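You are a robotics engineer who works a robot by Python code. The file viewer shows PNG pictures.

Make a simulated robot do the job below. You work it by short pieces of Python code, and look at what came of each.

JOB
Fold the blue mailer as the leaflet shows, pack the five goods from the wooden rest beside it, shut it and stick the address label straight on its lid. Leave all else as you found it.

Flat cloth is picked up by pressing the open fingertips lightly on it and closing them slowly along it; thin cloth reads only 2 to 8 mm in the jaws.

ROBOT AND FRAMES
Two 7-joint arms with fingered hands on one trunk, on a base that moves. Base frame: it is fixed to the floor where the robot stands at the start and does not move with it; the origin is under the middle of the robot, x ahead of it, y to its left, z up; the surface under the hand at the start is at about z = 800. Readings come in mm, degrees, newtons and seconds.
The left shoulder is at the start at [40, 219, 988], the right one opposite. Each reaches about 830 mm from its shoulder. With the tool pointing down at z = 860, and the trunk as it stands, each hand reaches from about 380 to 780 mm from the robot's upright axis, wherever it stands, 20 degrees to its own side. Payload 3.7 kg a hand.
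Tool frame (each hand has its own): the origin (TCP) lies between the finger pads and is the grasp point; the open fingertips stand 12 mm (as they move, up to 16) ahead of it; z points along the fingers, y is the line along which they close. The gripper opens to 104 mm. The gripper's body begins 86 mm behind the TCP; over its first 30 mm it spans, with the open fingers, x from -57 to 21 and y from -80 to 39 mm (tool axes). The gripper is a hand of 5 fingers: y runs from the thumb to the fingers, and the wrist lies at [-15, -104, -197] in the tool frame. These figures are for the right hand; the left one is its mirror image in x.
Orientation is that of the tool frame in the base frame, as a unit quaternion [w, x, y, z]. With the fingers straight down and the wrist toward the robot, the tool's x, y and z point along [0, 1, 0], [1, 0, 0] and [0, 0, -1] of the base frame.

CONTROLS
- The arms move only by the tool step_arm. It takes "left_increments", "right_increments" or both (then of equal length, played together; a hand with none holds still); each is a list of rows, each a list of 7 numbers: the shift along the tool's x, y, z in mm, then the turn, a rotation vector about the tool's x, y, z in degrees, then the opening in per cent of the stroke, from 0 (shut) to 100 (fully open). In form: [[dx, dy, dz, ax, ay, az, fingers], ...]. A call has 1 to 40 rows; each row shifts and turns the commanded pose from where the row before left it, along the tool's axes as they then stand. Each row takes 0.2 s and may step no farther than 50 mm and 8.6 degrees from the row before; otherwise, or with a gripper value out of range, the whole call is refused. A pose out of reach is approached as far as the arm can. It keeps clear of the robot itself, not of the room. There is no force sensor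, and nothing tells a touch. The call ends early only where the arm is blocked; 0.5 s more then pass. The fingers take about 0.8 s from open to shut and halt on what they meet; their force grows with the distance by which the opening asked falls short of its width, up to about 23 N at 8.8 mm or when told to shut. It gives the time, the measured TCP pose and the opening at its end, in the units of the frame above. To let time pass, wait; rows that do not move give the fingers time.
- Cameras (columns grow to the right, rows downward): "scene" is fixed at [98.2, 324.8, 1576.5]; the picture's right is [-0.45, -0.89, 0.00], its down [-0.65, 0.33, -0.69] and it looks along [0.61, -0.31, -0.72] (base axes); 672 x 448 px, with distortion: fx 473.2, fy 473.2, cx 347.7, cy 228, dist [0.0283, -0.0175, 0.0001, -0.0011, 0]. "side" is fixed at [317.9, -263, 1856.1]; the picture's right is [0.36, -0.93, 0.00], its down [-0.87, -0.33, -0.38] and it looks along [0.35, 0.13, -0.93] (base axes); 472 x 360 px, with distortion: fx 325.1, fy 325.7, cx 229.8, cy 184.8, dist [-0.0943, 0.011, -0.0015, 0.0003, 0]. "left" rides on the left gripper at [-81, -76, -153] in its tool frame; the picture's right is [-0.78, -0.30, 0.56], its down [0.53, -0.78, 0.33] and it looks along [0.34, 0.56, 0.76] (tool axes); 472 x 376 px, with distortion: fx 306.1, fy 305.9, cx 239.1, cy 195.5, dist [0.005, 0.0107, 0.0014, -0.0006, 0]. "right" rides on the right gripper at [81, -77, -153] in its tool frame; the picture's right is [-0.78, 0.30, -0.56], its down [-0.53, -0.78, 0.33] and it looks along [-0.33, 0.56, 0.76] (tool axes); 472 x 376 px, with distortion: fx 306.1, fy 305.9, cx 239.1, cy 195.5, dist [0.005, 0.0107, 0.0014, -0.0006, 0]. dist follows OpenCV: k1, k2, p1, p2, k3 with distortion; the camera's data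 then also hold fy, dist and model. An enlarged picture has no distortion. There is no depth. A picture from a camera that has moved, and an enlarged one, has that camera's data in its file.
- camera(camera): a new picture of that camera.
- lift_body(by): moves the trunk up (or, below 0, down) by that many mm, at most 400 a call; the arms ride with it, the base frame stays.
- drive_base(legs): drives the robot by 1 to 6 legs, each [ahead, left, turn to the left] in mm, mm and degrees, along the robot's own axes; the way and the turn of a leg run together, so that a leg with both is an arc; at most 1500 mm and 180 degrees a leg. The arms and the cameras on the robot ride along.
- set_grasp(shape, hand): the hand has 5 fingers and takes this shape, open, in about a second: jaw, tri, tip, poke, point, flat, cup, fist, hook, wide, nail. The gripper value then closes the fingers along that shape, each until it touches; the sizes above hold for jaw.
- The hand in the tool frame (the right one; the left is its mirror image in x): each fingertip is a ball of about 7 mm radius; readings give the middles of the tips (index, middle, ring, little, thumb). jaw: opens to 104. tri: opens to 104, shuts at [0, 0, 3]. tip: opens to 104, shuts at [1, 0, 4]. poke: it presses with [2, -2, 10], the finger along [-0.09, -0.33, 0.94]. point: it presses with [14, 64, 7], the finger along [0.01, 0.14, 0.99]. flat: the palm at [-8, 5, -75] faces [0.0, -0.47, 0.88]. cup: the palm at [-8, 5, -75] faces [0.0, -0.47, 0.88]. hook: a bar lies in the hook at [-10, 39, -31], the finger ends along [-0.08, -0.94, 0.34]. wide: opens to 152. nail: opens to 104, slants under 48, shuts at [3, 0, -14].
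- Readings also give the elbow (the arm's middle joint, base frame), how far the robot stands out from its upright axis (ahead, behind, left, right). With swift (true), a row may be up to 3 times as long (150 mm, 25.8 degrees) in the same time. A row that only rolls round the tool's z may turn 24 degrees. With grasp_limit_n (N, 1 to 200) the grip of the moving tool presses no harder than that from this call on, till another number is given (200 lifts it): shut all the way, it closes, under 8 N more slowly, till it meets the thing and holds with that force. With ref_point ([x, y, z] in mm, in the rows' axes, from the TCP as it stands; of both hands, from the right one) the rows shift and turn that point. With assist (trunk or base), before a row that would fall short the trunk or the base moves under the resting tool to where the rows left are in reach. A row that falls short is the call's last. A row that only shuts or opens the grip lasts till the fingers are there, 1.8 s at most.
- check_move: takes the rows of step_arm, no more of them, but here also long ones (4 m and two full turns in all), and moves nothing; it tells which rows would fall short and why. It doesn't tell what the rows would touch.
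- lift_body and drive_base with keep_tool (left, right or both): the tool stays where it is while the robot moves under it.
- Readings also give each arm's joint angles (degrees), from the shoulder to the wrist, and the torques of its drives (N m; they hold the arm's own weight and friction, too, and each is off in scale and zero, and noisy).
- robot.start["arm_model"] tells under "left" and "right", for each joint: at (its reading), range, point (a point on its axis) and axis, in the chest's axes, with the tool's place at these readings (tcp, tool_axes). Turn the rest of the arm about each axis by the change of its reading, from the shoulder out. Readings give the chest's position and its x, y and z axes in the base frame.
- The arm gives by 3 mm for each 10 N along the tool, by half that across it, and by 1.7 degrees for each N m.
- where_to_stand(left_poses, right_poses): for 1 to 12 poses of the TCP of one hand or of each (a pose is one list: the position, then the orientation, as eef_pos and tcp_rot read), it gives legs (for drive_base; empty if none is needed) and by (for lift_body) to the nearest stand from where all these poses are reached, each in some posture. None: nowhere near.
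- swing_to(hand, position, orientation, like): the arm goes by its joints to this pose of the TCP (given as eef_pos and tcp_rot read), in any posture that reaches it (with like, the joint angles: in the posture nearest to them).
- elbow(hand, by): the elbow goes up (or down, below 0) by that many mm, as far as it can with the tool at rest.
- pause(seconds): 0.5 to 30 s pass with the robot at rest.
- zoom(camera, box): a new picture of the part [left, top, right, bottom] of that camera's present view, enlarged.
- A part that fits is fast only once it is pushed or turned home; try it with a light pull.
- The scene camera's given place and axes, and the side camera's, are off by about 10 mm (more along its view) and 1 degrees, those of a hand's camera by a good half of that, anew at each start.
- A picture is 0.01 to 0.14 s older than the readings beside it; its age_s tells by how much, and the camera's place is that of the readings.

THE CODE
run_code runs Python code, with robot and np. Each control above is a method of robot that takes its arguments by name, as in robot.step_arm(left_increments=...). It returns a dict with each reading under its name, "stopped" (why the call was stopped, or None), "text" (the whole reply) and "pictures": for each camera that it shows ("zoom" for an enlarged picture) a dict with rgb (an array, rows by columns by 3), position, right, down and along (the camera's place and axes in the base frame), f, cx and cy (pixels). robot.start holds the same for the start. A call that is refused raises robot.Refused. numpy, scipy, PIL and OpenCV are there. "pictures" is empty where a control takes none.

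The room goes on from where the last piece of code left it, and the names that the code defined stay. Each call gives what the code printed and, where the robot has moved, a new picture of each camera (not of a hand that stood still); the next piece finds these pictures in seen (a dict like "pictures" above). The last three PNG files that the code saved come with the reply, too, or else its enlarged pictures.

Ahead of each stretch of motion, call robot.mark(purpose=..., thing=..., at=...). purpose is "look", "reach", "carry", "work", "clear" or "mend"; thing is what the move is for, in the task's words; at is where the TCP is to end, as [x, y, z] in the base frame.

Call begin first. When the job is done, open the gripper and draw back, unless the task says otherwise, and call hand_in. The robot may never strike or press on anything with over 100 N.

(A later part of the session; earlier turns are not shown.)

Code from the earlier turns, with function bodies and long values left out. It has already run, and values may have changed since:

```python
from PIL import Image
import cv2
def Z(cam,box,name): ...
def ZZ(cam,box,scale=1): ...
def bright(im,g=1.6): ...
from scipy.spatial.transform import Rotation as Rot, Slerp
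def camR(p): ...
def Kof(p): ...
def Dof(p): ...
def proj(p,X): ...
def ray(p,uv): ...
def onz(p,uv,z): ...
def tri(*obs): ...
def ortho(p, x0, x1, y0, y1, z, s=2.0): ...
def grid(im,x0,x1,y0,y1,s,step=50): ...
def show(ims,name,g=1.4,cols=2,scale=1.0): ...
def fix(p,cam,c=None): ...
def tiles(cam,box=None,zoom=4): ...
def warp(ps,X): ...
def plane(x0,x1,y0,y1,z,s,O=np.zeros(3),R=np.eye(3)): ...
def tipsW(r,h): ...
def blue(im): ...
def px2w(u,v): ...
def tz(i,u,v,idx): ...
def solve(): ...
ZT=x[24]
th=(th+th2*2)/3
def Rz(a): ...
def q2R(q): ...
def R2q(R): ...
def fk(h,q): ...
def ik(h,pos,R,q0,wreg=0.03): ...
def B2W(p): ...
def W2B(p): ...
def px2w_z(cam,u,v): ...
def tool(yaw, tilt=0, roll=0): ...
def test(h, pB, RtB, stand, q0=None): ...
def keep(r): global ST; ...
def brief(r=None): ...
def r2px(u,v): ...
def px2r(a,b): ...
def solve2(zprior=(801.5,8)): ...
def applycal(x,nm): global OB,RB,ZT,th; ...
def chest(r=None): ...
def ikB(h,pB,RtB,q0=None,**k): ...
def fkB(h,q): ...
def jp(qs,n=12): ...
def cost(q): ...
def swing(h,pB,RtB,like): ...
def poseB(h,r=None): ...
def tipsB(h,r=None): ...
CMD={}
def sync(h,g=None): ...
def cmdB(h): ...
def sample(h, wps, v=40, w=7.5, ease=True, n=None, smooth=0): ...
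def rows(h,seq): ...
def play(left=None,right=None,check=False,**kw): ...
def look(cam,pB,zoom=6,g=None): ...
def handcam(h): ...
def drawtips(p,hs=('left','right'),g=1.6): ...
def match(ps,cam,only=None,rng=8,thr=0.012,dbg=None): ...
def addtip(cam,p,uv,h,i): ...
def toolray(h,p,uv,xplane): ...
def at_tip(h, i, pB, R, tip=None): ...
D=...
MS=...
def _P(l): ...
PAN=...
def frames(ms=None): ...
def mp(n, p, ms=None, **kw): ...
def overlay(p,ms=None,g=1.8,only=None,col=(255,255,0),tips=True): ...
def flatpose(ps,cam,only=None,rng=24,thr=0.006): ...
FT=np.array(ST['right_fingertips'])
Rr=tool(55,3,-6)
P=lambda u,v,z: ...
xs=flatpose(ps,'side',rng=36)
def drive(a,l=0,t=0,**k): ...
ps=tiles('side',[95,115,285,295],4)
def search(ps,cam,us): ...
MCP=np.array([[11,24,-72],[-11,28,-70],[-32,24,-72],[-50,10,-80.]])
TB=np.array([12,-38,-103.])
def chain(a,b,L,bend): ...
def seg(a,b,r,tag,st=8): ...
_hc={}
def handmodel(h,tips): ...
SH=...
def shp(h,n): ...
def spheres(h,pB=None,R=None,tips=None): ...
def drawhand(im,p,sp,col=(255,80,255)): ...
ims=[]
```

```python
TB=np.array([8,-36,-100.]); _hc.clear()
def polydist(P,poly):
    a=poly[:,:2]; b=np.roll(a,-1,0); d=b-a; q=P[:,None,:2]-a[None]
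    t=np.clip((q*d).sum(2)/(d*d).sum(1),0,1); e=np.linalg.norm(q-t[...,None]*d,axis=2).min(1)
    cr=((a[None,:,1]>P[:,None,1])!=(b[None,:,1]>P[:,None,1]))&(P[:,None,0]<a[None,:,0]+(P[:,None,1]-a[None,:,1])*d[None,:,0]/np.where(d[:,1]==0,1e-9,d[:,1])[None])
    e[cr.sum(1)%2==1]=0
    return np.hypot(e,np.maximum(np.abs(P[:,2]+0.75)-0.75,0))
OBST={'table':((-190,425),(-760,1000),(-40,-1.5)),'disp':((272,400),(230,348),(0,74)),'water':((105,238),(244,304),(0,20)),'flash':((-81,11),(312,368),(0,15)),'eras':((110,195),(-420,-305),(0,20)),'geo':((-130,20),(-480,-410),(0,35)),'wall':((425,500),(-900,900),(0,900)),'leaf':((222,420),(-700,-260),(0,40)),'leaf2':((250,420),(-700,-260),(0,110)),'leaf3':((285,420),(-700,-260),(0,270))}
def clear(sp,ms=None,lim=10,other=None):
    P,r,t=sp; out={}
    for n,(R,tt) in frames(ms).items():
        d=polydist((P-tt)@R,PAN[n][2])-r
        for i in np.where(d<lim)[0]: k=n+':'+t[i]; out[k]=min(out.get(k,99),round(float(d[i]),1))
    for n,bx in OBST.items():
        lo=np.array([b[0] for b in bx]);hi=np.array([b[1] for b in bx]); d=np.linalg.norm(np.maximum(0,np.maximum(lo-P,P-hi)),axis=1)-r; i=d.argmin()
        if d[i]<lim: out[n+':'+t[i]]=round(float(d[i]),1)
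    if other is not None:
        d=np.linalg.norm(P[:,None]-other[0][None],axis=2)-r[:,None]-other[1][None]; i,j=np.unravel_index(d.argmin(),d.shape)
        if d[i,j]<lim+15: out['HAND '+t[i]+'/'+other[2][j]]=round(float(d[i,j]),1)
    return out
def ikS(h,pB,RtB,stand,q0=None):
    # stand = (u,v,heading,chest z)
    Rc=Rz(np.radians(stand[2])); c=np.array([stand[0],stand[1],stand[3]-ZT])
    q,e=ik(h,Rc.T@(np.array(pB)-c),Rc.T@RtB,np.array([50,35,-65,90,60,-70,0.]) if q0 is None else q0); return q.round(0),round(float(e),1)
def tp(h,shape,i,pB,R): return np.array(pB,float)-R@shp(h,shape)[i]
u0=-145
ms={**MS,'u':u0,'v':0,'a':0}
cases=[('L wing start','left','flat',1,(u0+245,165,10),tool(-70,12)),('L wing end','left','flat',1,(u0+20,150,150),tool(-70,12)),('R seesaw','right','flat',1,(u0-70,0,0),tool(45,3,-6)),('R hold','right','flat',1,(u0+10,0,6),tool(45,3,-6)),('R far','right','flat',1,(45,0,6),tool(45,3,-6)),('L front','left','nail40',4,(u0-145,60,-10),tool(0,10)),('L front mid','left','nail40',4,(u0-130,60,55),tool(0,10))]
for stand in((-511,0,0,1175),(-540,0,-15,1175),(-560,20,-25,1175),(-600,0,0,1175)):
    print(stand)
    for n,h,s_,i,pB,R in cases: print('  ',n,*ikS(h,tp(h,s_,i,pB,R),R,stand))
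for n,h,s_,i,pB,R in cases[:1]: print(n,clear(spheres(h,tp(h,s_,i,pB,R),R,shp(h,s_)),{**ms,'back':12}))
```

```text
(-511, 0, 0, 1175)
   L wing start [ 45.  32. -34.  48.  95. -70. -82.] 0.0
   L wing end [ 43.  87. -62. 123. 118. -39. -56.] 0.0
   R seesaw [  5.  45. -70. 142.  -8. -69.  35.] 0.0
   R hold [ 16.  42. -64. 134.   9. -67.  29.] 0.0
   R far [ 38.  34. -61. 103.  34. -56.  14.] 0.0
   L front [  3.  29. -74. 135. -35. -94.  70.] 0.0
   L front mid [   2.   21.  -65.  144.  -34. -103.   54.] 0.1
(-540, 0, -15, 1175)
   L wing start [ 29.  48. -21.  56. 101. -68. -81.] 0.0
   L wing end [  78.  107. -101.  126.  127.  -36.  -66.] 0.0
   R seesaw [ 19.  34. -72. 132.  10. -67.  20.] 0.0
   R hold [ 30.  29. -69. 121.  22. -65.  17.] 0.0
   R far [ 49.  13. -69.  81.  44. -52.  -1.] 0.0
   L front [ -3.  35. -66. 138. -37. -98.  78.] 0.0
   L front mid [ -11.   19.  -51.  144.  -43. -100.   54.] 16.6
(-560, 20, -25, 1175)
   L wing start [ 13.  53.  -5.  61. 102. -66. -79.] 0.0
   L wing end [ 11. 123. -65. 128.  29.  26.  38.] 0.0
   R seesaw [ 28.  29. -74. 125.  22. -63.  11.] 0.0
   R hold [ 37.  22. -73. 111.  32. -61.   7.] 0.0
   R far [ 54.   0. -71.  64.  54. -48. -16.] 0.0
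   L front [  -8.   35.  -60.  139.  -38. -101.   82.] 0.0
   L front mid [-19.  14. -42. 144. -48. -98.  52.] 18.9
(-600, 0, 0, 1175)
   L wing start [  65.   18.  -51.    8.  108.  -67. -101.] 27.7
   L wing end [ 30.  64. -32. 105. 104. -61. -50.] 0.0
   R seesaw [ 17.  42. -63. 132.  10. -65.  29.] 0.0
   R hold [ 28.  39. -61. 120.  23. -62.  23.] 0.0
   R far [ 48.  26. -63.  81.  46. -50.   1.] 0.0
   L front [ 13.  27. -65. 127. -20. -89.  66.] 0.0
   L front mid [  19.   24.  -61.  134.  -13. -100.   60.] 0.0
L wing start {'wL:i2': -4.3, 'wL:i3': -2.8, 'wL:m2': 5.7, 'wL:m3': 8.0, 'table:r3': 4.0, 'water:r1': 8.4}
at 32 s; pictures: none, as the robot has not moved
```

```python
drive(-50); print(tipsB('right'))
ps=tiles('side',[95,120,285,300],4); search(ps,'side',[-57,-40,-70])
def scan(L=None,R=None,ms=None,lim=8,shL=None,shR=None):
    N=max(len(L or []),len(R or [])); worst={}
    for k in range(N):
        sp={}
        for h,s,sh in(('left',L,shL),('right',R,shR)):
            if s:
                p,Rr_,g=s[min(k,len(s)-1)]; sp[h]=spheres(h,p,Rr_,None if sh is None else shp(h,round(g/5)*5 if sh=='jaw' else sh))
            else: sp[h]=spheres(h)
        m=ms[min(k,len(ms)-1)] if isinstance(ms,list) else ms
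        for h,s in(('left',L),('right',R)):
            if not s and not isinstance(ms,list): continue
            for n,d in clear(sp[h],m,lim,sp['left' if h=='right' else 'right']).items():
                n=h[0].upper()+' '+n
                if d<worst.get(n,(99,))[0]: worst[n]=(d,k)
    print(N,'rows',worst)
Rr=tool(45,3,-6); P=lambda u,v,z: tp('right','flat',1,(u,v,z),Rr)
ub=MS['u']; ue=-190-ub; start=(-45-ue)-45+12; print('start',start)
c=cmdB('right')[0]
R=sample('right',[(c+[10,0,25],),(P(ub+start-10,3,26),Rr),(P(ub+start,3,-1),Rr)],v=25,smooth=1)
Rl=tool(-70,12)
L=sample('left',[((-225,110,45),tool(-10,10)),((-100,260,80),tool(-45,12)),(tp('left','flat',1,(95,215,100),Rl),Rl)],v=42,smooth=1)
scan(L,R); play(L,R,check=True)
```

```text
base B [-557.7    7.3    0. ] -0.06342238585789062
[[-112.3    8.7    9.7]
 [ -88.1    3.9    6.8]
 [ -77.4  -15.1   13.6]
 [ -70.9  -44.4   27.3]
 [-162.3   -6.    25.3]]
side pose [-32.97, 2.75, -1.11] n 23 res 0.3
start 79.0265270374687
11 rows {'R base:i3': (-6.6, 7), 'R base:m3': (-6.7, 7), 'R table:m3': (-7.5, 7), 'R back:m3': (-6.7, 7), 'R base:i2': (5.4, 7), 'R base:m2': (-1.7, 7), 'R base:r2': (7.7, 7), 'R base:r3': (1.6, 7), 'R back:m2': (5.3, 7), 'R back:r2': (7.9, 7), 'R back:r3': (-2.7, 7)}
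every row is in reach
left fingertips at the last pose, as now bent (base frame): [[548.0, 251.0, 883.0], [536.0, 289.0, 908.0], [548.0, 301.0, 916.0], [556.0, 309.0, 922.0], [519.0, 299.0, 872.0]]
right fingertips at the last pose, as now bent (base frame): [[569.0, -20.0, 813.0], [594.0, -24.0, 810.0], [605.0, -43.0, 816.0], [612.0, -73.0, 830.0], [520.0, -36.0, 828.0]]
at 34 s; pictures: scene, right, left, side, 297_zoom.png, 298_zoom.png, 299_zoom.png
```

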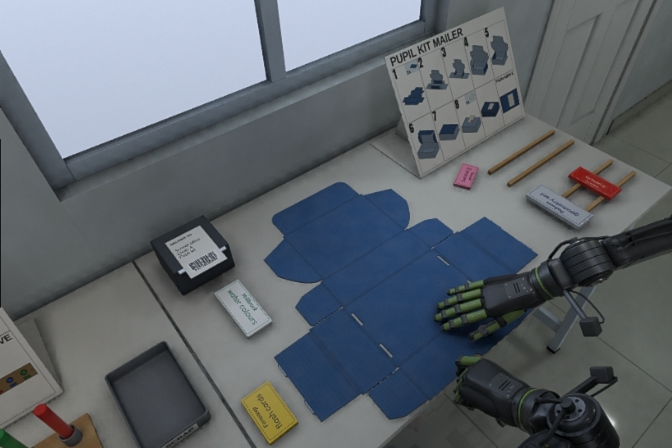

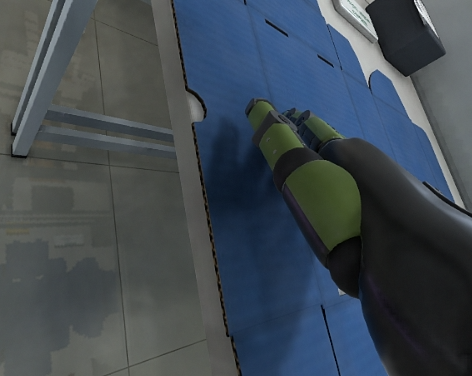

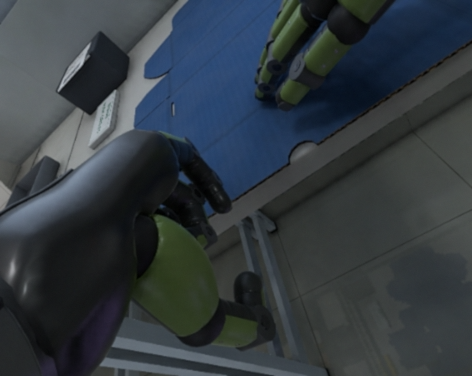

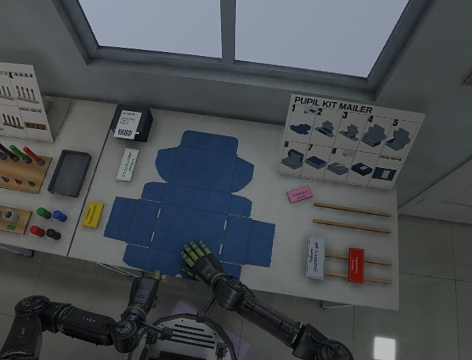

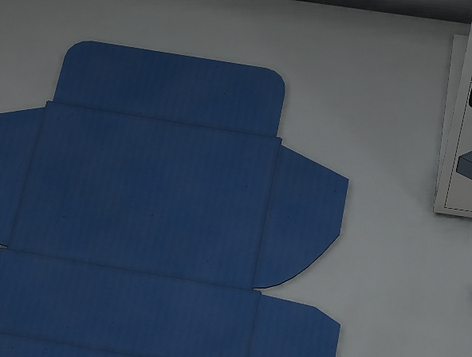

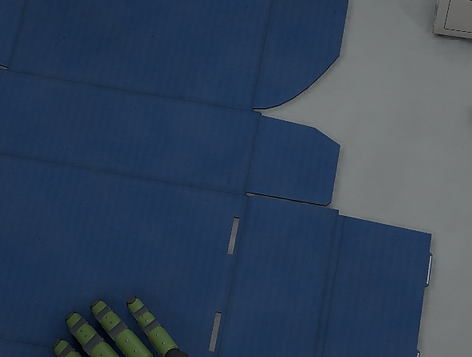

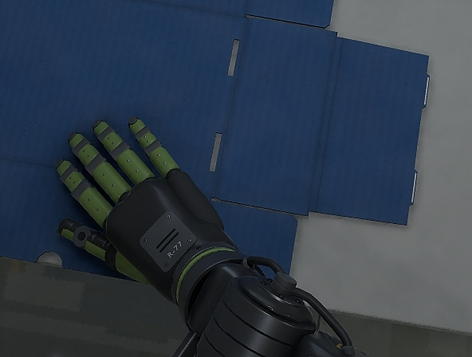

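```python
Rl=tool(0,-10); Rr=tool(0,12)
eL=mp('iL',(75.3,230,0)); eR=mp('iR',(75.3,-230,0)); print(eL,eR)
PL=lambda u,z: tp('left','nail40',0,(u,eL[1],z),Rl); PR=lambda u,z: tp('right',40,4,(u,eR[1],z),Rr)
robot.mark(purpose='reach',thing='blue mailer, rear edges of the side panels',at=B2W(PR(eR[0]+14,6)).tolist())
c=cmdB('right')[0]
R=sample('right',[(c+[15,-10,45],),(PR(eR[0]-20,60),tool(15,8))],v=40,smooth=1)
L=sample('left',[((-215,100,45),tool(0,5)),(PL(eL[0]-15,55),Rl)],v=42,smooth=1)
scan(L,R); play(L,R)
keep(robot.set_grasp(shape='jaw',hand='right')); sync('left');sync('right',100)
R=sample('right',[(PR(eR[0]+14,30),Rr,40),(PR(eR[0]+14,6),Rr,40)],v=14,smooth=1)
L=sample('left',[(PL(eL[0]+14,30),Rl),(PL(eL[0]+14,5),Rl)],v=14,smooth=1)
scan(L,R,shR='jaw')
```

```text
[ 46.8 231.2   0. ] [  37.9 -228.7    0. ]
9 rows {}
left at [ -0.5 234.   46.7] err [-3.1  0.8  0.3] ang [ 0.1 -0.6 -0.2] gap 41.6
right at [  40.2 -230.8   70.2] err [-4.8 -2.1  1.8] ang [ 1.5 -0.8  0.1] gap 96.0
7 rows {'L table:i2': (-2.1, 5), 'L iL:i3': (7.3, 5), 'L iL:t3': (6.4, 5), 'R table:t3': (-1.5, 6), 'R iR:t3': (6.1, 6)}
at 38 s; pictures: scene, right, left, side
```

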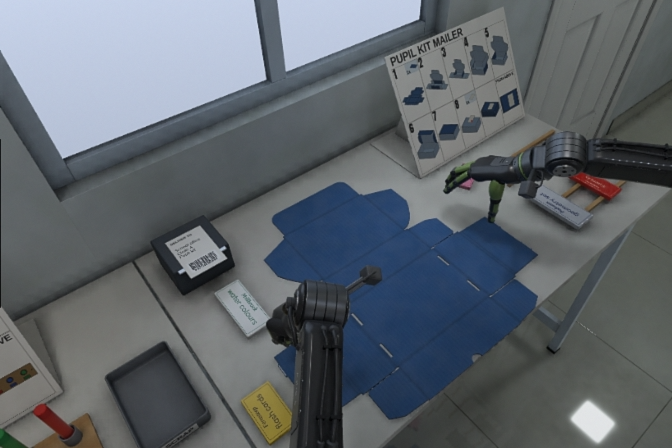

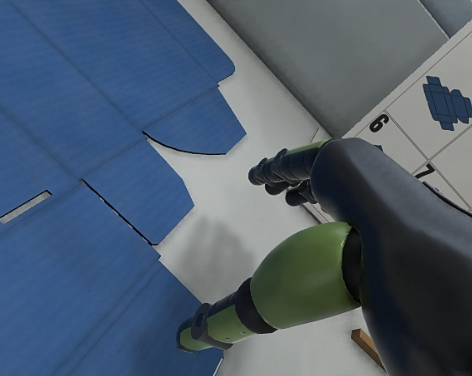

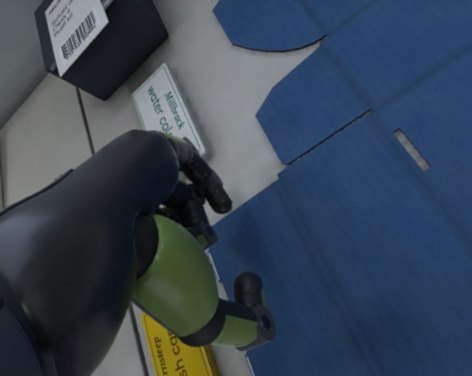

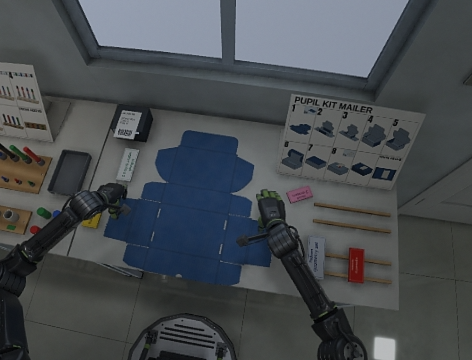

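```python
play(L,R); print(tipsB('left')[[0,4]],tipsB('right')[[0,4]],ST['right_fingertips'],ST['left_fingertips'])
robot.mark(purpose='work',thing='blue mailer (slide it to the table edge)',at=B2W(PR(-64,6)).tolist())
dl=tipsB('left')[0]; dr=tipsB('right')[4]; tgt=5.0
L=sample('left',[(cmdB('left')[0]+[tgt-dl[0],0,0],)],n=7); R=sample('right',[(cmdB('right')[0]+[tgt-dr[0],0,0],)],n=7)
play(L,R); print(tipsB('left')[[0,4]],tipsB('right')[[0,4]])
MS['a']=0
ps=tiles('side',[95,125,285,300],4); search(ps,'side',[-75,-55,-35])
show([overlay(look('scene',[-70,0,0],1.6)),overlay(look('left',tipsB('left')[0],3)),overlay(look('side',[-70,0,0],2.2)),overlay(look('right',tipsB('right')[4],3))],'a.png',g=1)
```

```text
left at [ 29.1 232.3  -2.2] err [-2.6 -0.9  1.4] ang [-0.3 -0.2 -0.3] gap 41.6
right at [  77.8 -228.1   16.8] err [-1.2  0.6  2.4] ang [-0.2 -0.1  0.1] gap 39.7
[[ 58.2 230.2   6.5]
 [  3.  231.6  16.7]] [[ 105.3 -221.8   18.8]
 [  52.  -228.7    8. ]] [[6.2, 27.4, 3.8], [-10.3, 27.6, 4.6], [-28.1, 27.7, 0.2], [-42.2, 30.6, -11.8], [-0.6, -27.0, 3.2]] [[-2.0, 27.2, -13.5], [8.7, -3.7, -46.7], [25.4, -7.6, -55.2], [35.3, -8.0, -62.0], [-1.0, -28.9, -14.2]]
left at [-21.4 232.7  -2.9] err [ 0.1 -0.6  0.7] ang [-0.3 -0.2 -0.3] gap 41.9
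right at [  32.3 -227.8   15.5] err [0.4 0.9 1.1] ang [-0.3 -0.1  0.1] gap 41.3
[[  7.7 230.6   5.8]
 [-47.5 231.9  16. ]] [[  59.9 -221.6   17.5]
 [   4.7 -227.9    6.8]]
side pose [-73.94, 2.06, -0.59] n 23 res 0.5
at 42 s; pictures: scene, right, left, side, a.png
```

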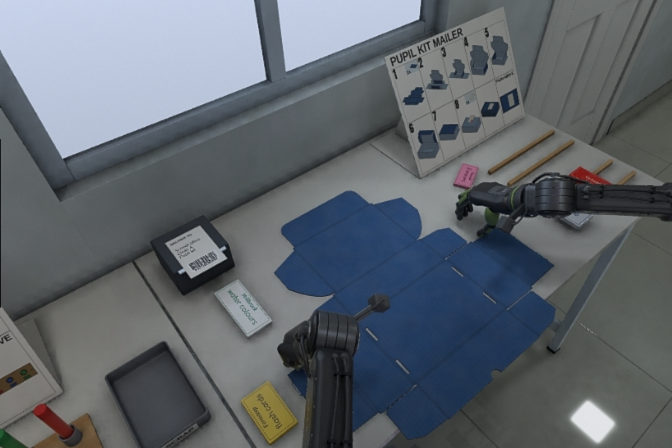

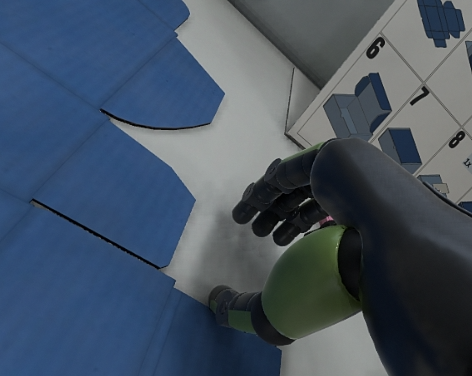

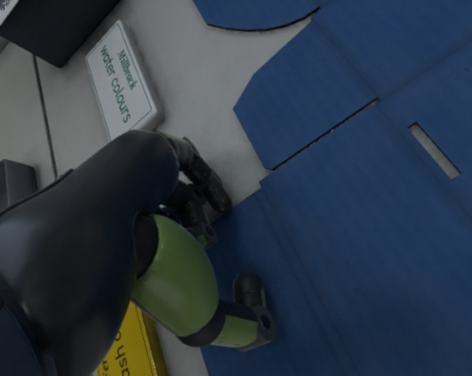

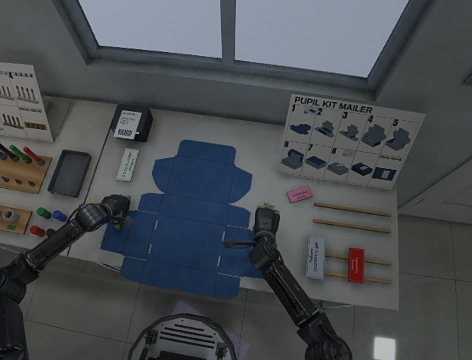

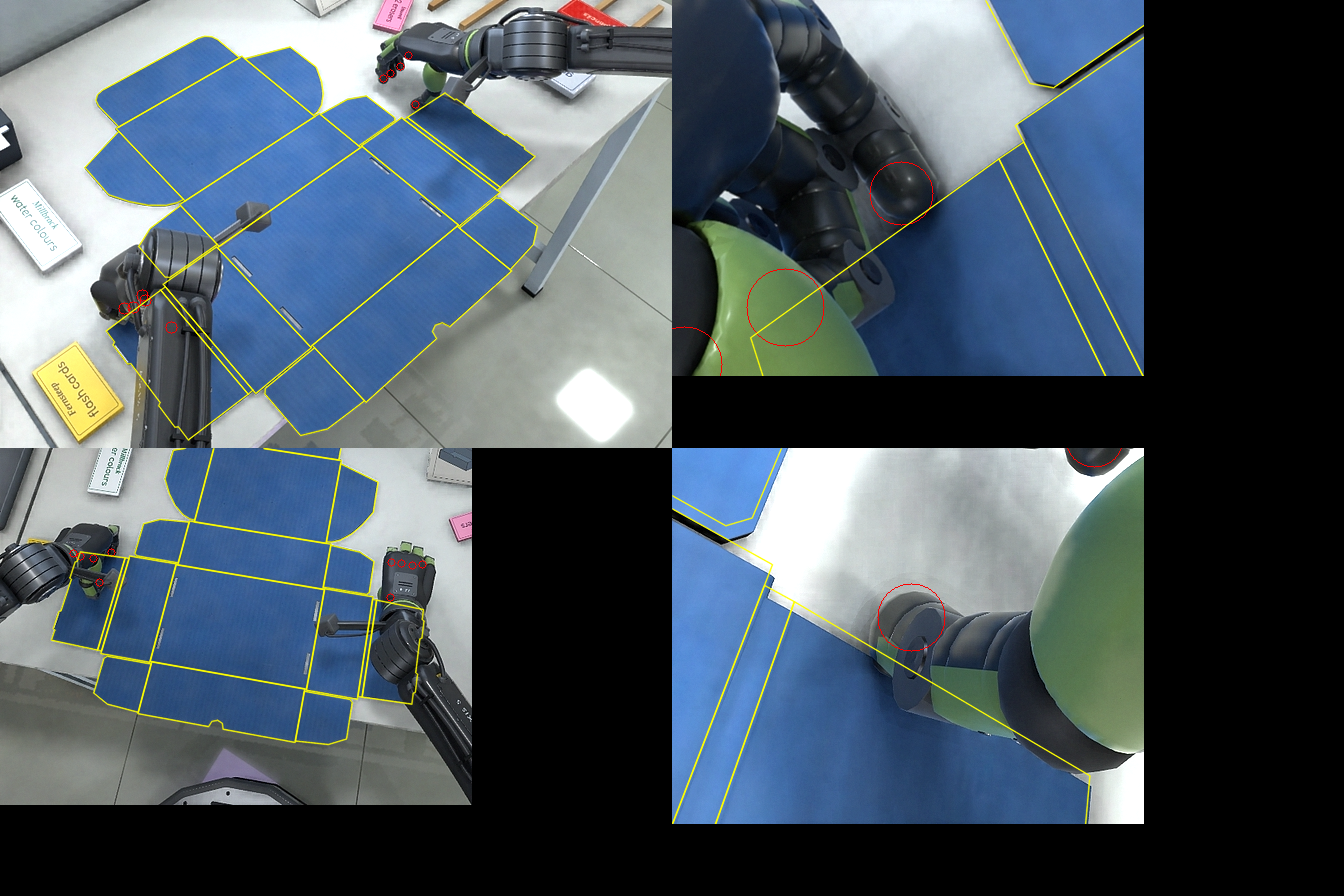

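```python
L=sample('left',[(cmdB('left')[0]+[-75,0,0],)],n=7); R=sample('right',[(cmdB('right')[0]+[-71,0,0],)],n=7)
play(L,R); print(tipsB('left')[[0,4]],tipsB('right')[[0,4]])
MS['a']=0
ps=tiles('side',[90,135,285,320],4); search(ps,'side',[-147,-125])
ps2=tiles('scene',[260,200,600,448],3); flatpose(ps2,'scene')
for h in('left','right'):
    try: flatpose(tiles(h,[170,0,472,376] if h=='left' else [0,0,300,376],2),h,thr=0.012)
    except Exception as e: print(h,e)
q=look('scene',[-190,-330,0],6); q2=look('scene',[-190,330,0],6)
show([overlay(look('scene',[-140,0,0],1.6)),bright(q['rgb'],1.5),overlay(look('side',[-140,0,0],2.2)),bright(q2['rgb'],1.5)],'a.png',g=1)
```

```text
left at [-97.2 231.9  -2.3] err [-0.7 -1.3  1.3] ang [-0.3 -0.3 -0.3] gap 41.4
right at [ -39.2 -228.3   16.3] err [-0.1  0.4  1.9] ang [-0.2  0.   0.1] gap 42.5
[[ -68.1  229.8    6.4]
 [-123.3  231.2   16.6]] [[ -11.6 -222.1   18.3]
 [ -68.1 -228.4    6.7]]
side pose [-147.44, 2.21, -0.12] n 22 res 0.3
scene pose [-147.54, 2.09, -0.08] n 17 res 0.8
left pose [-146.34, 0.75, -0.2] n 3 res 0.3
right pose [-149.27, 2.63, -0.18] n 4 res 1.4
at 43 s; pictures: scene, right, left, side, a.png
```

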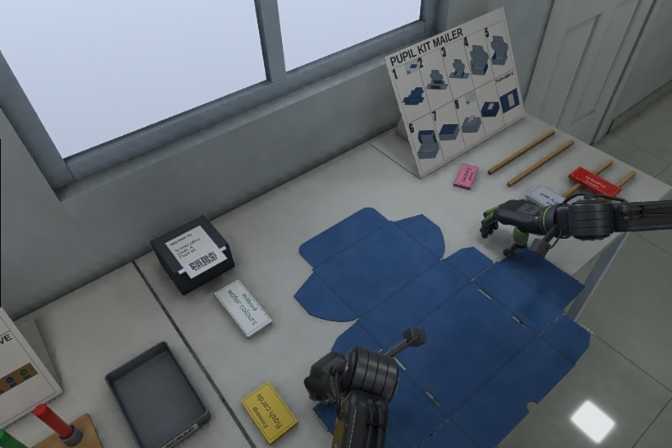

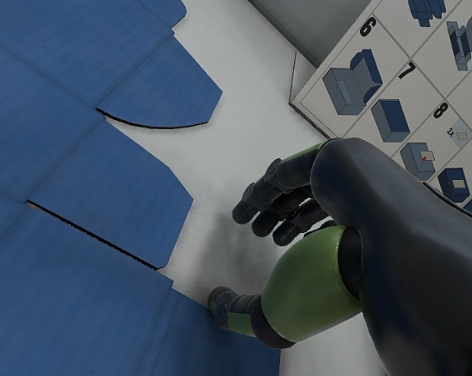

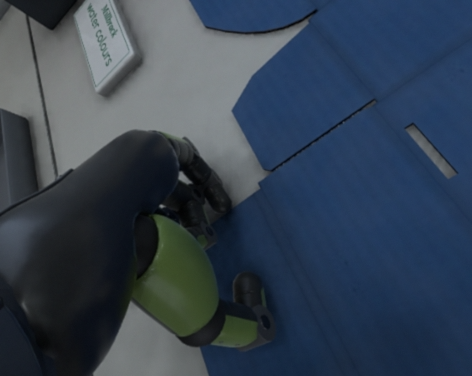

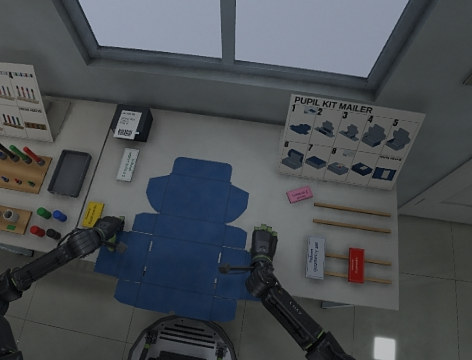

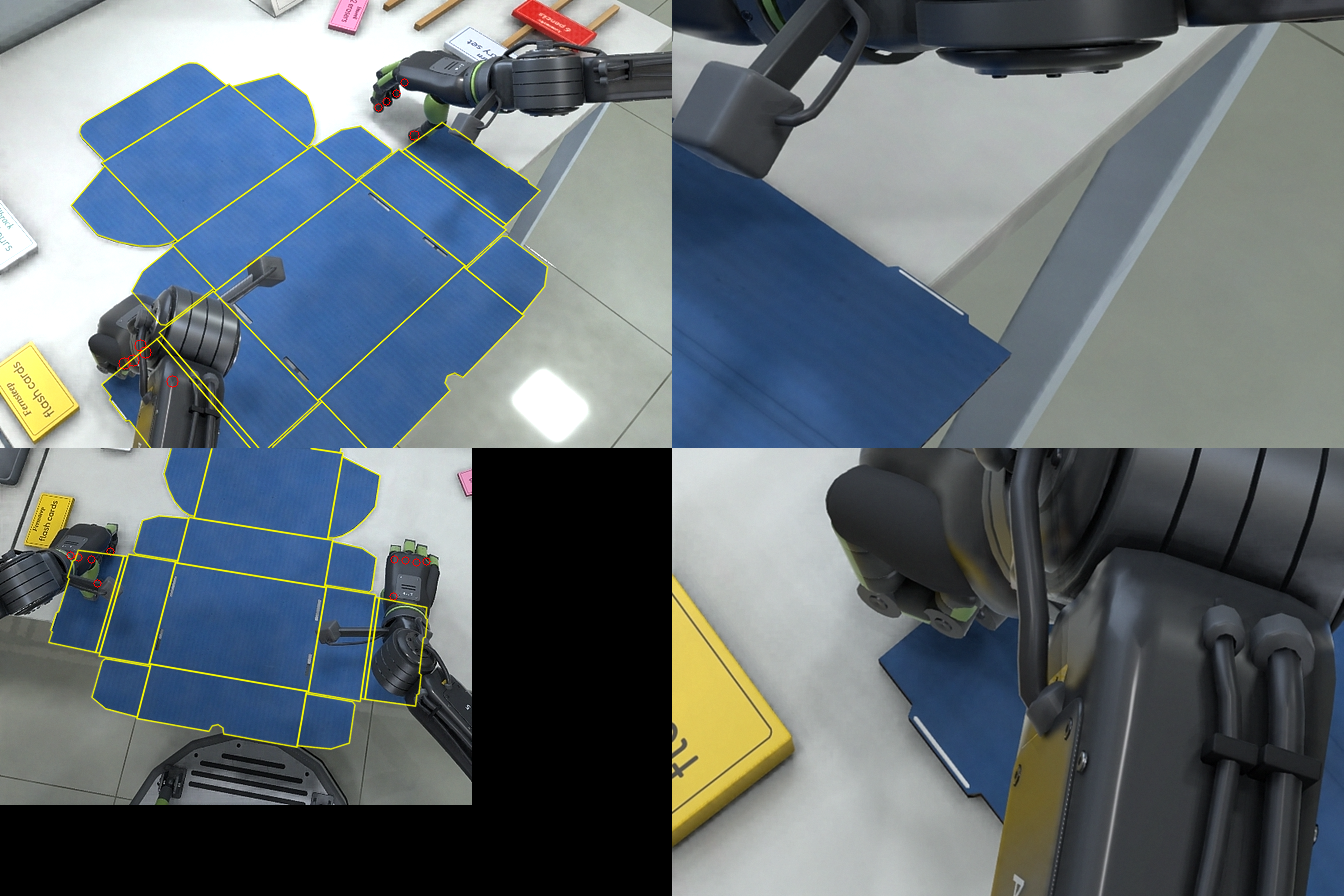

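```python
print('edge',W2B(onz(q,[[940-672,277],[1210-672,38]],ZT-1.5)))
UE=-190.0
def about(axis_p,axis,deg,p,R):
    Q=Rot.from_rotvec(np.radians(deg)*np.array(axis,float)).as_matrix(); return Q@(np.array(p)-axis_p)+axis_p,Q@R
Rr=tool(0,2.5); G=80
pr=tp('right',G,4,(MS['u']-69,0,8.3),Rr); print(pr,pr+shp('right',G)@Rr.T)
robot.mark(purpose='reach',thing='blue mailer, base panel and lid wing',at=B2W(pr).tolist())
c=cmdB('right')[0]
R=sample('right',[(c+[3,5,28],),(pr+[10,-25,35],Rr,G),(pr+[0,0,3],Rr,G)],v=35,smooth=1)
Rl=tool(-65,12); c=cmdB('left')[0]
L=sample('left',[(c+[5,3,30],),(tp('left','flat',1,(92,215,95),Rl),Rl)],v=35,smooth=1)
scan(L,R,shR='jaw'); play(L,R,check=True)
stand=(-558,7,0,1175)
for y_ in(-55,-65,-75): print(y_,ikS('left',tp('left','flat',1,(92,165,12),tool(y_,12)),tool(y_,12),stand))
```

```text
edge [[-187.5 -292.7   -1.5]
 [-186.9 -463.8   -1.5]]
[-168.1   -0.1   12.7] [[-119.8    6.2   10.8]
 [-119.6  -11.    10.8]
 [-118.7  -28.    13.8]
 [-121.7  -43.4   31.8]
 [-216.4    0.     8.3]]
11 rows {'R base:i3': (6.3, 9), 'R base:m3': (6.3, 9), 'R base:t3': (2.3, 9), 'R front:t3': (6.1, 9), 'R table:i3': (7.8, 9)}
every row is in reach
left fingertips at the last pose, as now bent (base frame): [[543.0, 246.0, 877.0], [529.0, 283.0, 902.0], [539.0, 296.0, 909.0], [546.0, 305.0, 916.0], [510.0, 291.0, 866.0]]
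right fingertips at the last pose, as now bent (base frame): [[414.0, -57.0, 815.0], [417.0, -74.0, 815.0], [420.0, -89.0, 819.0], [426.0, -105.0, 832.0], [358.0, -74.0, 814.0]]
-55 (array([ 41.,  35., -38.,  60.,  90., -55., -62.]), 0.0)
-65 (array([ 49.,  28., -35.,  41.,  93., -67., -81.]), 0.0)
-75 (array([  65.,   19.,  -52.,    8.,  109.,  -74., -105.]), 8.8)
at 43 s; pictures: scene, side
```

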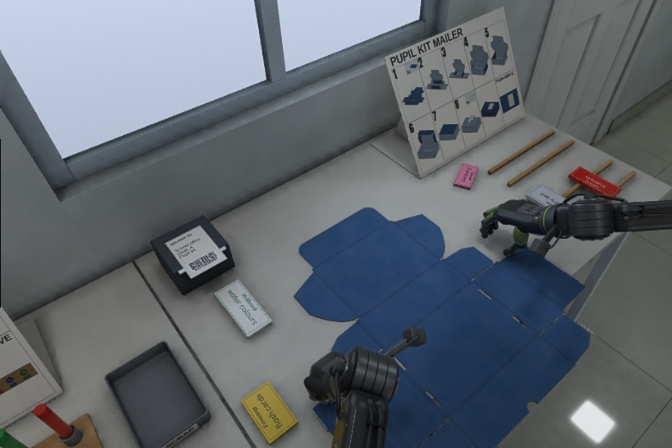

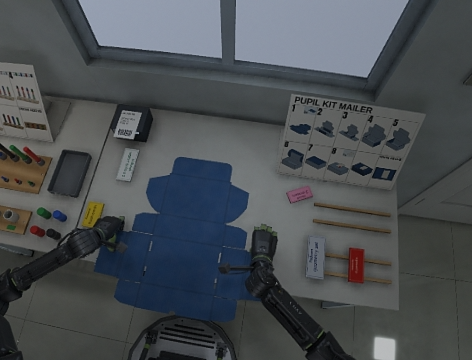

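```python
UE=-187.5; OBST['table']=((UE,425),(-760,1000),(-40,-1.5))
play(L,R)
keep(robot.set_grasp(shape='flat',hand='left')); sync('left',100); sync('right',G)
print(ST['left_fingertips']); print(tipsB('left')); print(tipsB('right'),ST['right_fingertips'])
brief()
```

```text
left at [ 39.3 299.9  54.3] err [-0.7 -0.7  0.9] ang [-0.2 -0.   0.4] gap 41.4
right at [-166.6    0.8   15.4] err [ 1.5  0.8 -0.3] ang [-0.2 -0.1 -0.5] gap 84.8
[[-10.1, 92.9, -21.2], [10.4, 103.6, -16.2], [32.0, 89.5, -15.7], [56.8, 65.1, -27.4], [-47.8, 52.3, -45.8]]
[[ 67.2 217.2  94.9]
 [ 90.7 215.5  92.2]
 [104.4 237.1  88.7]
 [115.6 271.5  94.8]
 [ 14.  241.7 110.5]]
[[-117.3    6.8   12.9]
 [-118.   -10.5   13.9]
 [-118.2  -27.9   17.3]
 [-118.4  -43.2   33.2]
 [-216.9    0.2    9.4]] [[6.5, 49.1, 4.6], [-10.8, 48.6, 3.6], [-28.2, 48.7, 0.3], [-43.6, 49.4, -15.5], [-1.0, -50.5, 3.6]]
left B [ 39.4 299.4  54.4] gap 96.1 flat q [57.0, 40.0, -46.0, 49.0, 105.0, -70.0, -74.0] tq [15.59, 4.55, 3.47, 2.46, 1.2, -0.03, 0.08]
right B [-166.6    0.8   15.3] gap 84.8 jaw q [41.0, 18.0, -75.0, 117.0, 6.0, -100.0, 77.0] tq [12.12, -3.4, 4.1, 5.33, -0.84, -0.07, 0.09]
t 47.7 base [4.1, -139.7, 11.5] chest [3.5, -141.4, 1174.2]
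at 48 s; pictures: scene, right, left, side
```

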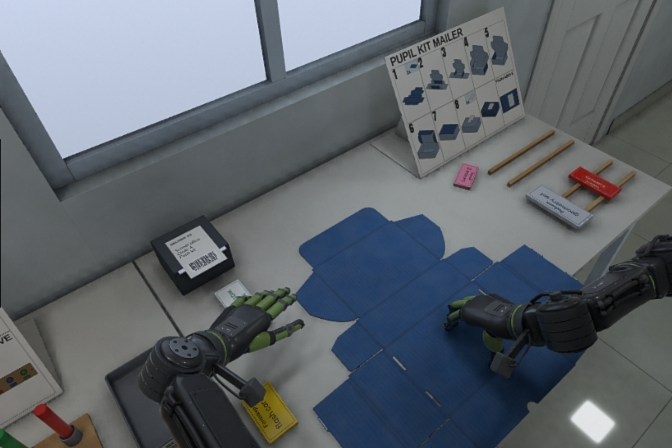

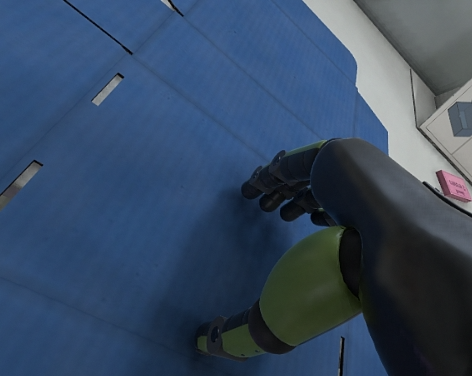

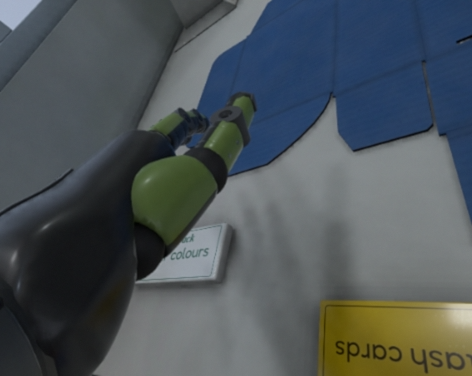

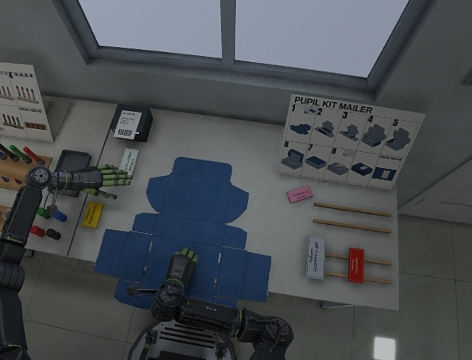

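```python
robot.mark(purpose='work',thing='blue mailer (rock it to lift the lid)',at=B2W([-172,0,18]).tolist())
p0,R0,_=cmdB('right'); EP=np.array([UE,0,-1.5])
R=sample('right',[(p0+[0,0,-2.5],)]+[about(EP,(0,-1,0),a,p0+[0,0,-2.8],R0) for a in(4,8,11,14)],w=2.5,v=2.5)
play(None,R); print(tipsB('right'))
def tilted(phi,u=-147.5,**kw):
    t,_=about(EP,(0,-1,0),phi,[u,MS['v'],0],np.eye(3)); return {**MS,'u':t[0],'z':t[2],'ry':-phi,**kw}
ms=tilted(13)
show([overlay(look('scene',[0,0,0],1.8),ms),overlay(look('left',[80,150,30],1.3),ms),overlay(look('side',[0,0,0],2.2),ms),overlay(look('scene',[70,150,30],4),ms)],'a.png',g=1)
```

```text
right at [-171.8    0.3   18.4] err [-1.2 -0.5  1.3] ang [0.1 0.1 0.1] gap 84.6
[[-123.4    6.4   28. ]
 [-124.3  -10.9   28.8]
 [-125.3  -28.3   31.9]
 [-129.2  -43.7   47.3]
 [-217.6    0.1    1.1]]
at 50 s; pictures: scene, right, left, side, a.png
```

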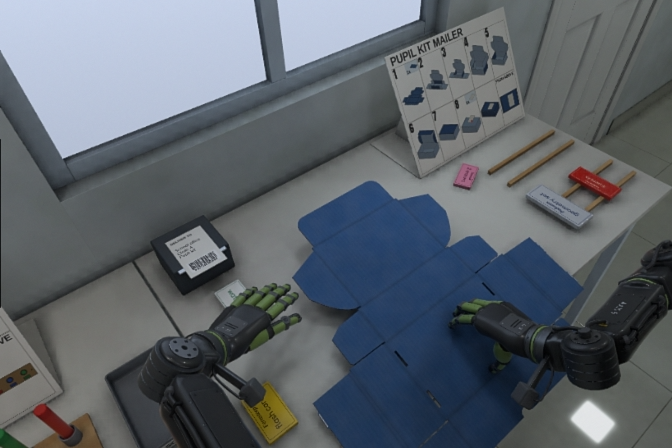

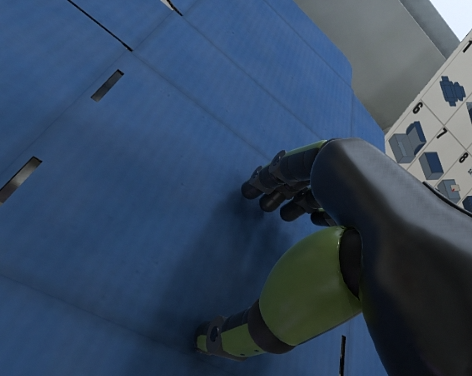

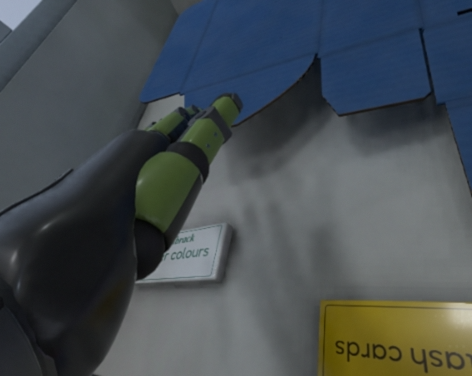

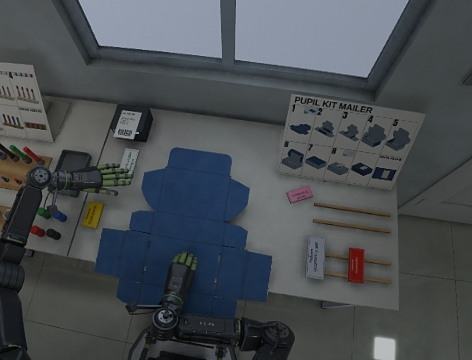

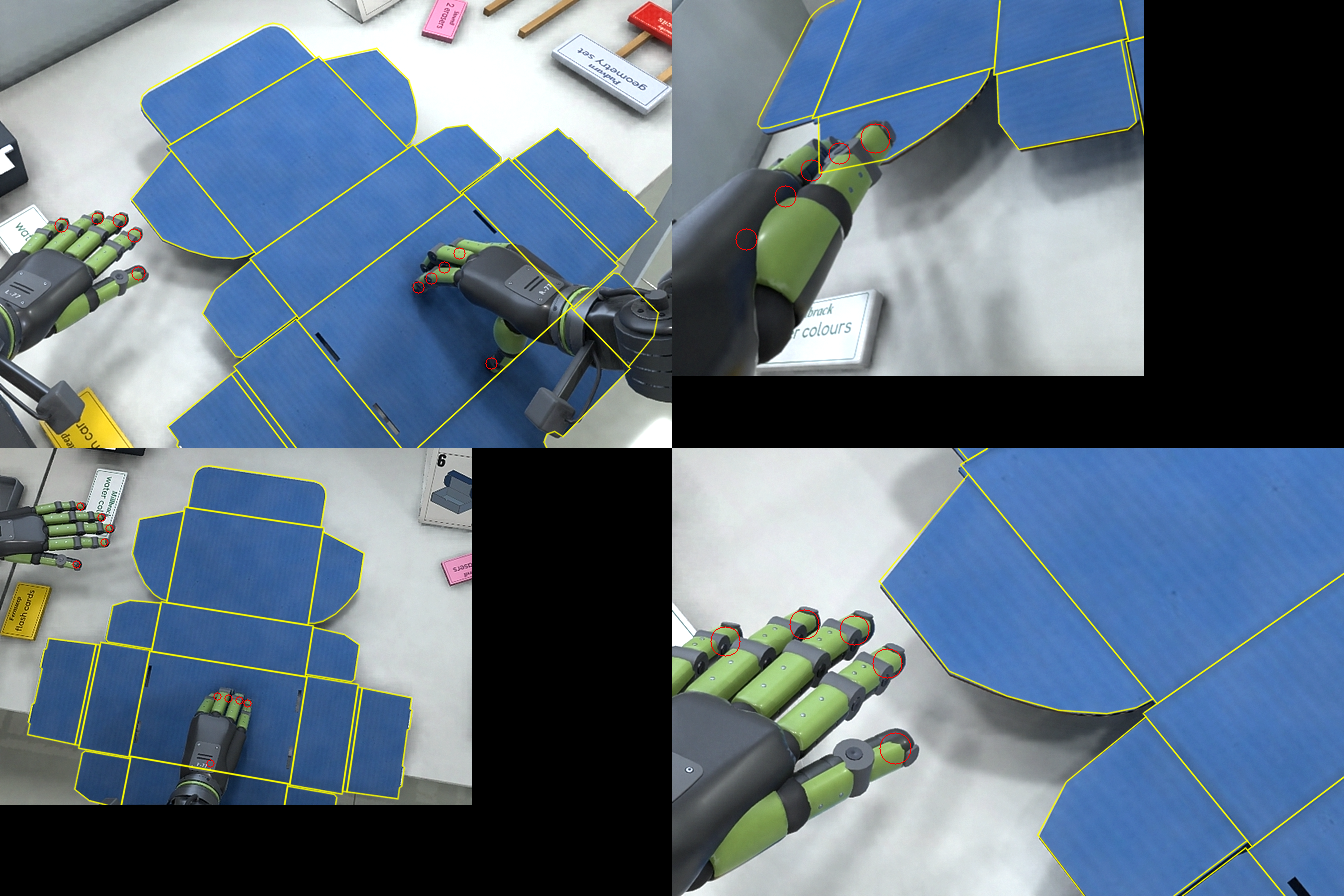

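```python
SH['flat']=np.array([[10.3,94,-22.5],[-10.6,104,-17.5],[-32,91,-17],[-56,68,-30],[47,53,-46.]])
def pushsim(h,seq,hinge,ms,panels,shape=None,sign=1,step=0.5,tips=None):
    ms=dict(ms); out=[]
    for p,R,g in seq:
        P,r,t=spheres(h,p,R,tips if tips is not None else (None if shape is None else shp(h,round(g/5)*5 if shape=='jaw' else shape))); tag=''
        for it in range(400):
            F=frames(ms); best=(1e9,'')
            for n in panels:
                d=polydist((P-F[n][1])@F[n][0],PAN[n][2])-r; i=d.argmin()
                if d[i]<best[0]: best=(d[i],n+':'+t[i]+str(((P[i]-F[n][1])@F[n][0]).round(0).astype(int).tolist()))
            if best[0]>=-0.3: break
            tag=best[1]; ms[hinge]+=sign*step
        out.append((dict(ms),tag))
    return out
HU=MS['u']+D['bu']
def lidpose(al,rho,v,yaw,tilt):
    R=tool(yaw,tilt); return (tp('left','flat',0,(HU+rho*np.cos(np.radians(al)),v,rho*np.sin(np.radians(al))),R),R)
Lin=sample('left',[(tp('left','flat',0,(70,205,32),tool(-65,14)),tool(-65,14)),lidpose(7,150,160,-65,15)],v=22,smooth=1)
scan(Lin,None,ms=tilted(13),shL='flat',lim=10)
arc=[lidpose(7,150,160,-65,15),lidpose(18,153,157,-68,18),lidpose(32,157,155,-76,20),lidpose(48,160,154,-85,20),lidpose(65,160,153,-92,20),lidpose(85,160,152,-95,20),lidpose(100,160,152,-95,20),lidpose(115,160,152,-95,20),lidpose(128,160,152,-95,20)]
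RH=tool(0,-3); ph=tp('right',G,0,(MS['u']+24,6,7.5),RH); print(ph+shp('right',G)@RH.T)
def fine(wps,n=6):
    out=[]
    for a,b in zip(wps,wps[1:]):
        sl=Slerp([0,1],Rot.from_matrix([a[1],b[1]]))
        for t in np.arange(1,n+1)/n: out.append((a[0]+(b[0]-a[0])*t,sl(t).as_matrix(),(a[2]+(b[2]-a[2])*t) if len(a)>2 else 100))
    return out
fs=fine(arc); res=pushsim('left',fs,'back',{**MS,'back':15},['wL','lid'],'flat')
for k in range(5,len(fs),6):
    m,tag=res[k]; spL=spheres('left',fs[k][0],fs[k][1],shp('left','flat')); spR=spheres('right',ph,RH,shp('right',G))
    print(m['back'],tag,ikS('left',fs[k][0],fs[k][1],stand),{a:b for a,b in clear(spL,m,6).items() if ':i' not in a and ':m' not in a},{a:b for a,b in clear(spR,m,12,spL).items() if a[:4] not in('base','tabl','fron')})
```

```text
7 rows {'L water:l3': (1.1, 4), 'L table:r3': (6.2, 6), 'L wL:i1': (9.1, 6)}
[[-123.4    6.     7.5]
 [-123.3  -11.2    7.5]
 [-122.1  -28.3   10.4]
 [-123.3  -43.6   28.6]
 [-219.9   -0.2   14.3]]
30.5 wL:i1[228, 189, -6] (array([ 54.,  25., -31.,  32.,  96., -72., -88.]), 0.0) {} {}
42.5 wL:i2[240, 182, -9] (array([ 62.,  22., -31.,  19.,  96., -82., -98.]), 0.0) {} {}
56.5 wL:i2[251, 182, -10] (array([  68.,   21.,  -33.,   15.,   95.,  -91., -101.]), 0.0) {} {}
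70.5 wL:i2[256, 181, -9] (array([ 62.,  27., -35.,  35., 100., -96., -93.]), 0.0) {} {}
88.5 wL:i2[251, 164, -9] (array([ 53.,  36., -34.,  58., 106., -95., -84.]), 0.0) {} {}
103.0 wL:i3[240, 150, -8] (array([ 47.,  45., -39.,  73., 114., -88., -80.]), 0.0) {} {}
118.0 wL:i3[240, 150, -8] (array([ 42.,  53., -41.,  84., 118., -81., -80.]), 0.0) {} {'back:i1': 8.0, 'back:i2': 9.0, 'back:m1': 4.5, 'back:m2': 5.5, 'back:r1': 4.9, 'back:r2': 5.9, 'back:l1': 3.4, 'back:l2': 4.4, 'back:l3': 11.3, 'lid:i1': 9.7, 'lid:m1': 7.4, 'lid:m2': 12.0, 'lid:r1': 7.2, 'lid:r2': 9.3, 'lid:l1': 0.8, 'lid:l2': 1.8}
131.0 wL:i3[240, 150, -8] (array([ 33.,  55., -36.,  90., 117., -79., -80.]), 0.0) {} {'back:i1': -7.9, 'back:i2': -6.4, 'back:i3': 11.1, 'back:m1': -10.0, 'back:m2': -8.9, 'back:m3': 10.1, 'back:r1': -10.0, 'back:r2': -9.0, 'back:r3': 7.9, 'back:l1': 1.0, 'back:l2': -9.0, 'back:l3': -3.1, 'lid:i1': -10.0, 'lid:i2': 0.3, 'lid:m1': -10.0, 'lid:m2': 4.3, 'lid:r1': -10.0, 'lid:r2': -0.2, 'lid:l1': -10.0, 'lid:l2': -6.2, 'lid:l3': 6.4, 'lid:t1': 8.7, 'lid:palm': -12.1, 'lid:ring': -25.2, 'lid:wrist': 3.2, 'lid:cam': 2.6, 'tuck:palm': 11.9, 'tuck:ring': -30.3, 'tuck:wrist': -52.8, 'tuck:cam': -9.0, 'tuck:boom': 1.2}
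at 50 s; pictures: none, as the robot has not moved
```

```python
def lidpose(al,rho,v,yaw,tilt,roll=8):
    R=tool(yaw,tilt,roll); return (tp('left','flat',0,(HU+rho*np.cos(np.radians(al)),v,rho*np.sin(np.radians(al))),R),R)
R1=tool(-65,22,8)
Lin=sample('left',[(tp('left','flat',0,(68,203,40),R1),R1),lidpose(12,152,160,-65,24)],v=22,smooth=1)
scan(Lin,None,ms=tilted(13),shL='flat',lim=12)
arc=[lidpose(12,152,160,-65,24),lidpose(22,153,157,-68,24),lidpose(35,157,155,-76,24),lidpose(50,160,154,-85,24),lidpose(66,160,153,-92,22),lidpose(85,160,152,-95,20),lidpose(100,160,152,-95,20),lidpose(115,160,152,-95,20)]
fs=fine(arc); res=pushsim('left',fs,'back',{**MS,'back':15},['wL','lid'],'flat')
for k in range(5,len(fs),6): print(res[k][0]['back'],res[k][1],ikS('left',fs[k][0],fs[k][1],stand),{a:b for a,b in clear(spheres('left',fs[k][0],fs[k][1],shp('left','flat')),res[k][0],8).items() if ':i' not in a and ':m' not in a})
robot.mark(purpose='reach',thing='blue mailer, under the lid wing',at=B2W(Lin[-1][0]).tolist())
play(Lin,None); print(tipsB('left'))
ms=tilted(13)
show([overlay(look('scene',[70,150,30],4),ms),overlay(look('left',[80,150,30],1.3),ms)],'a.png',g=1)
```

```text
7 rows {'L wL:i2': (3.3, 6), 'L wL:i3': (6.1, 5), 'L wL:i1': (6.7, 6)}
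34.0 wL:i2[225, 182, -9] (array([ 44.,  28., -26.,  46.,  98., -64., -90.]), 0.0) {}
46.0 wL:i2[237, 182, -10] (array([ 50.,  28., -27.,  42.,  99., -74., -93.]), 0.0) {}
58.5 wL:i2[247, 182, -9] (array([ 55.,  28., -28.,  39., 100., -84., -96.]), 0.0) {}
72.5 wL:i2[253, 181, -9] (array([ 54.,  32., -30.,  49., 102., -89., -92.]), 0.0) {}
89.5 wL:i2[257, 180, -10] (array([ 49.,  41., -34.,  67., 108., -86., -85.]), 0.0) {}
103.0 wL:i2[251, 164, -9] (array([ 44.,  50., -38.,  80., 115., -79., -83.]), 0.0) {}
118.0 wL:i3[240, 150, -8] (array([ 37.,  56., -39.,  90., 118., -73., -83.]), 0.0) {}
left at [ 59.1 235.  -25.6] err [-0.6 -0.8  0.1] ang [ 0.2  0.1 -0.2] gap 0.3
[[ 78.4 156.9  33.2]
 [103.4 158.2  36.7]
 [117.9 175.2  39.6]
 [124.5 209.6  44.5]
 [ 30.8 184.   34.1]]
at 52 s; pictures: scene, left, side, a.png
```

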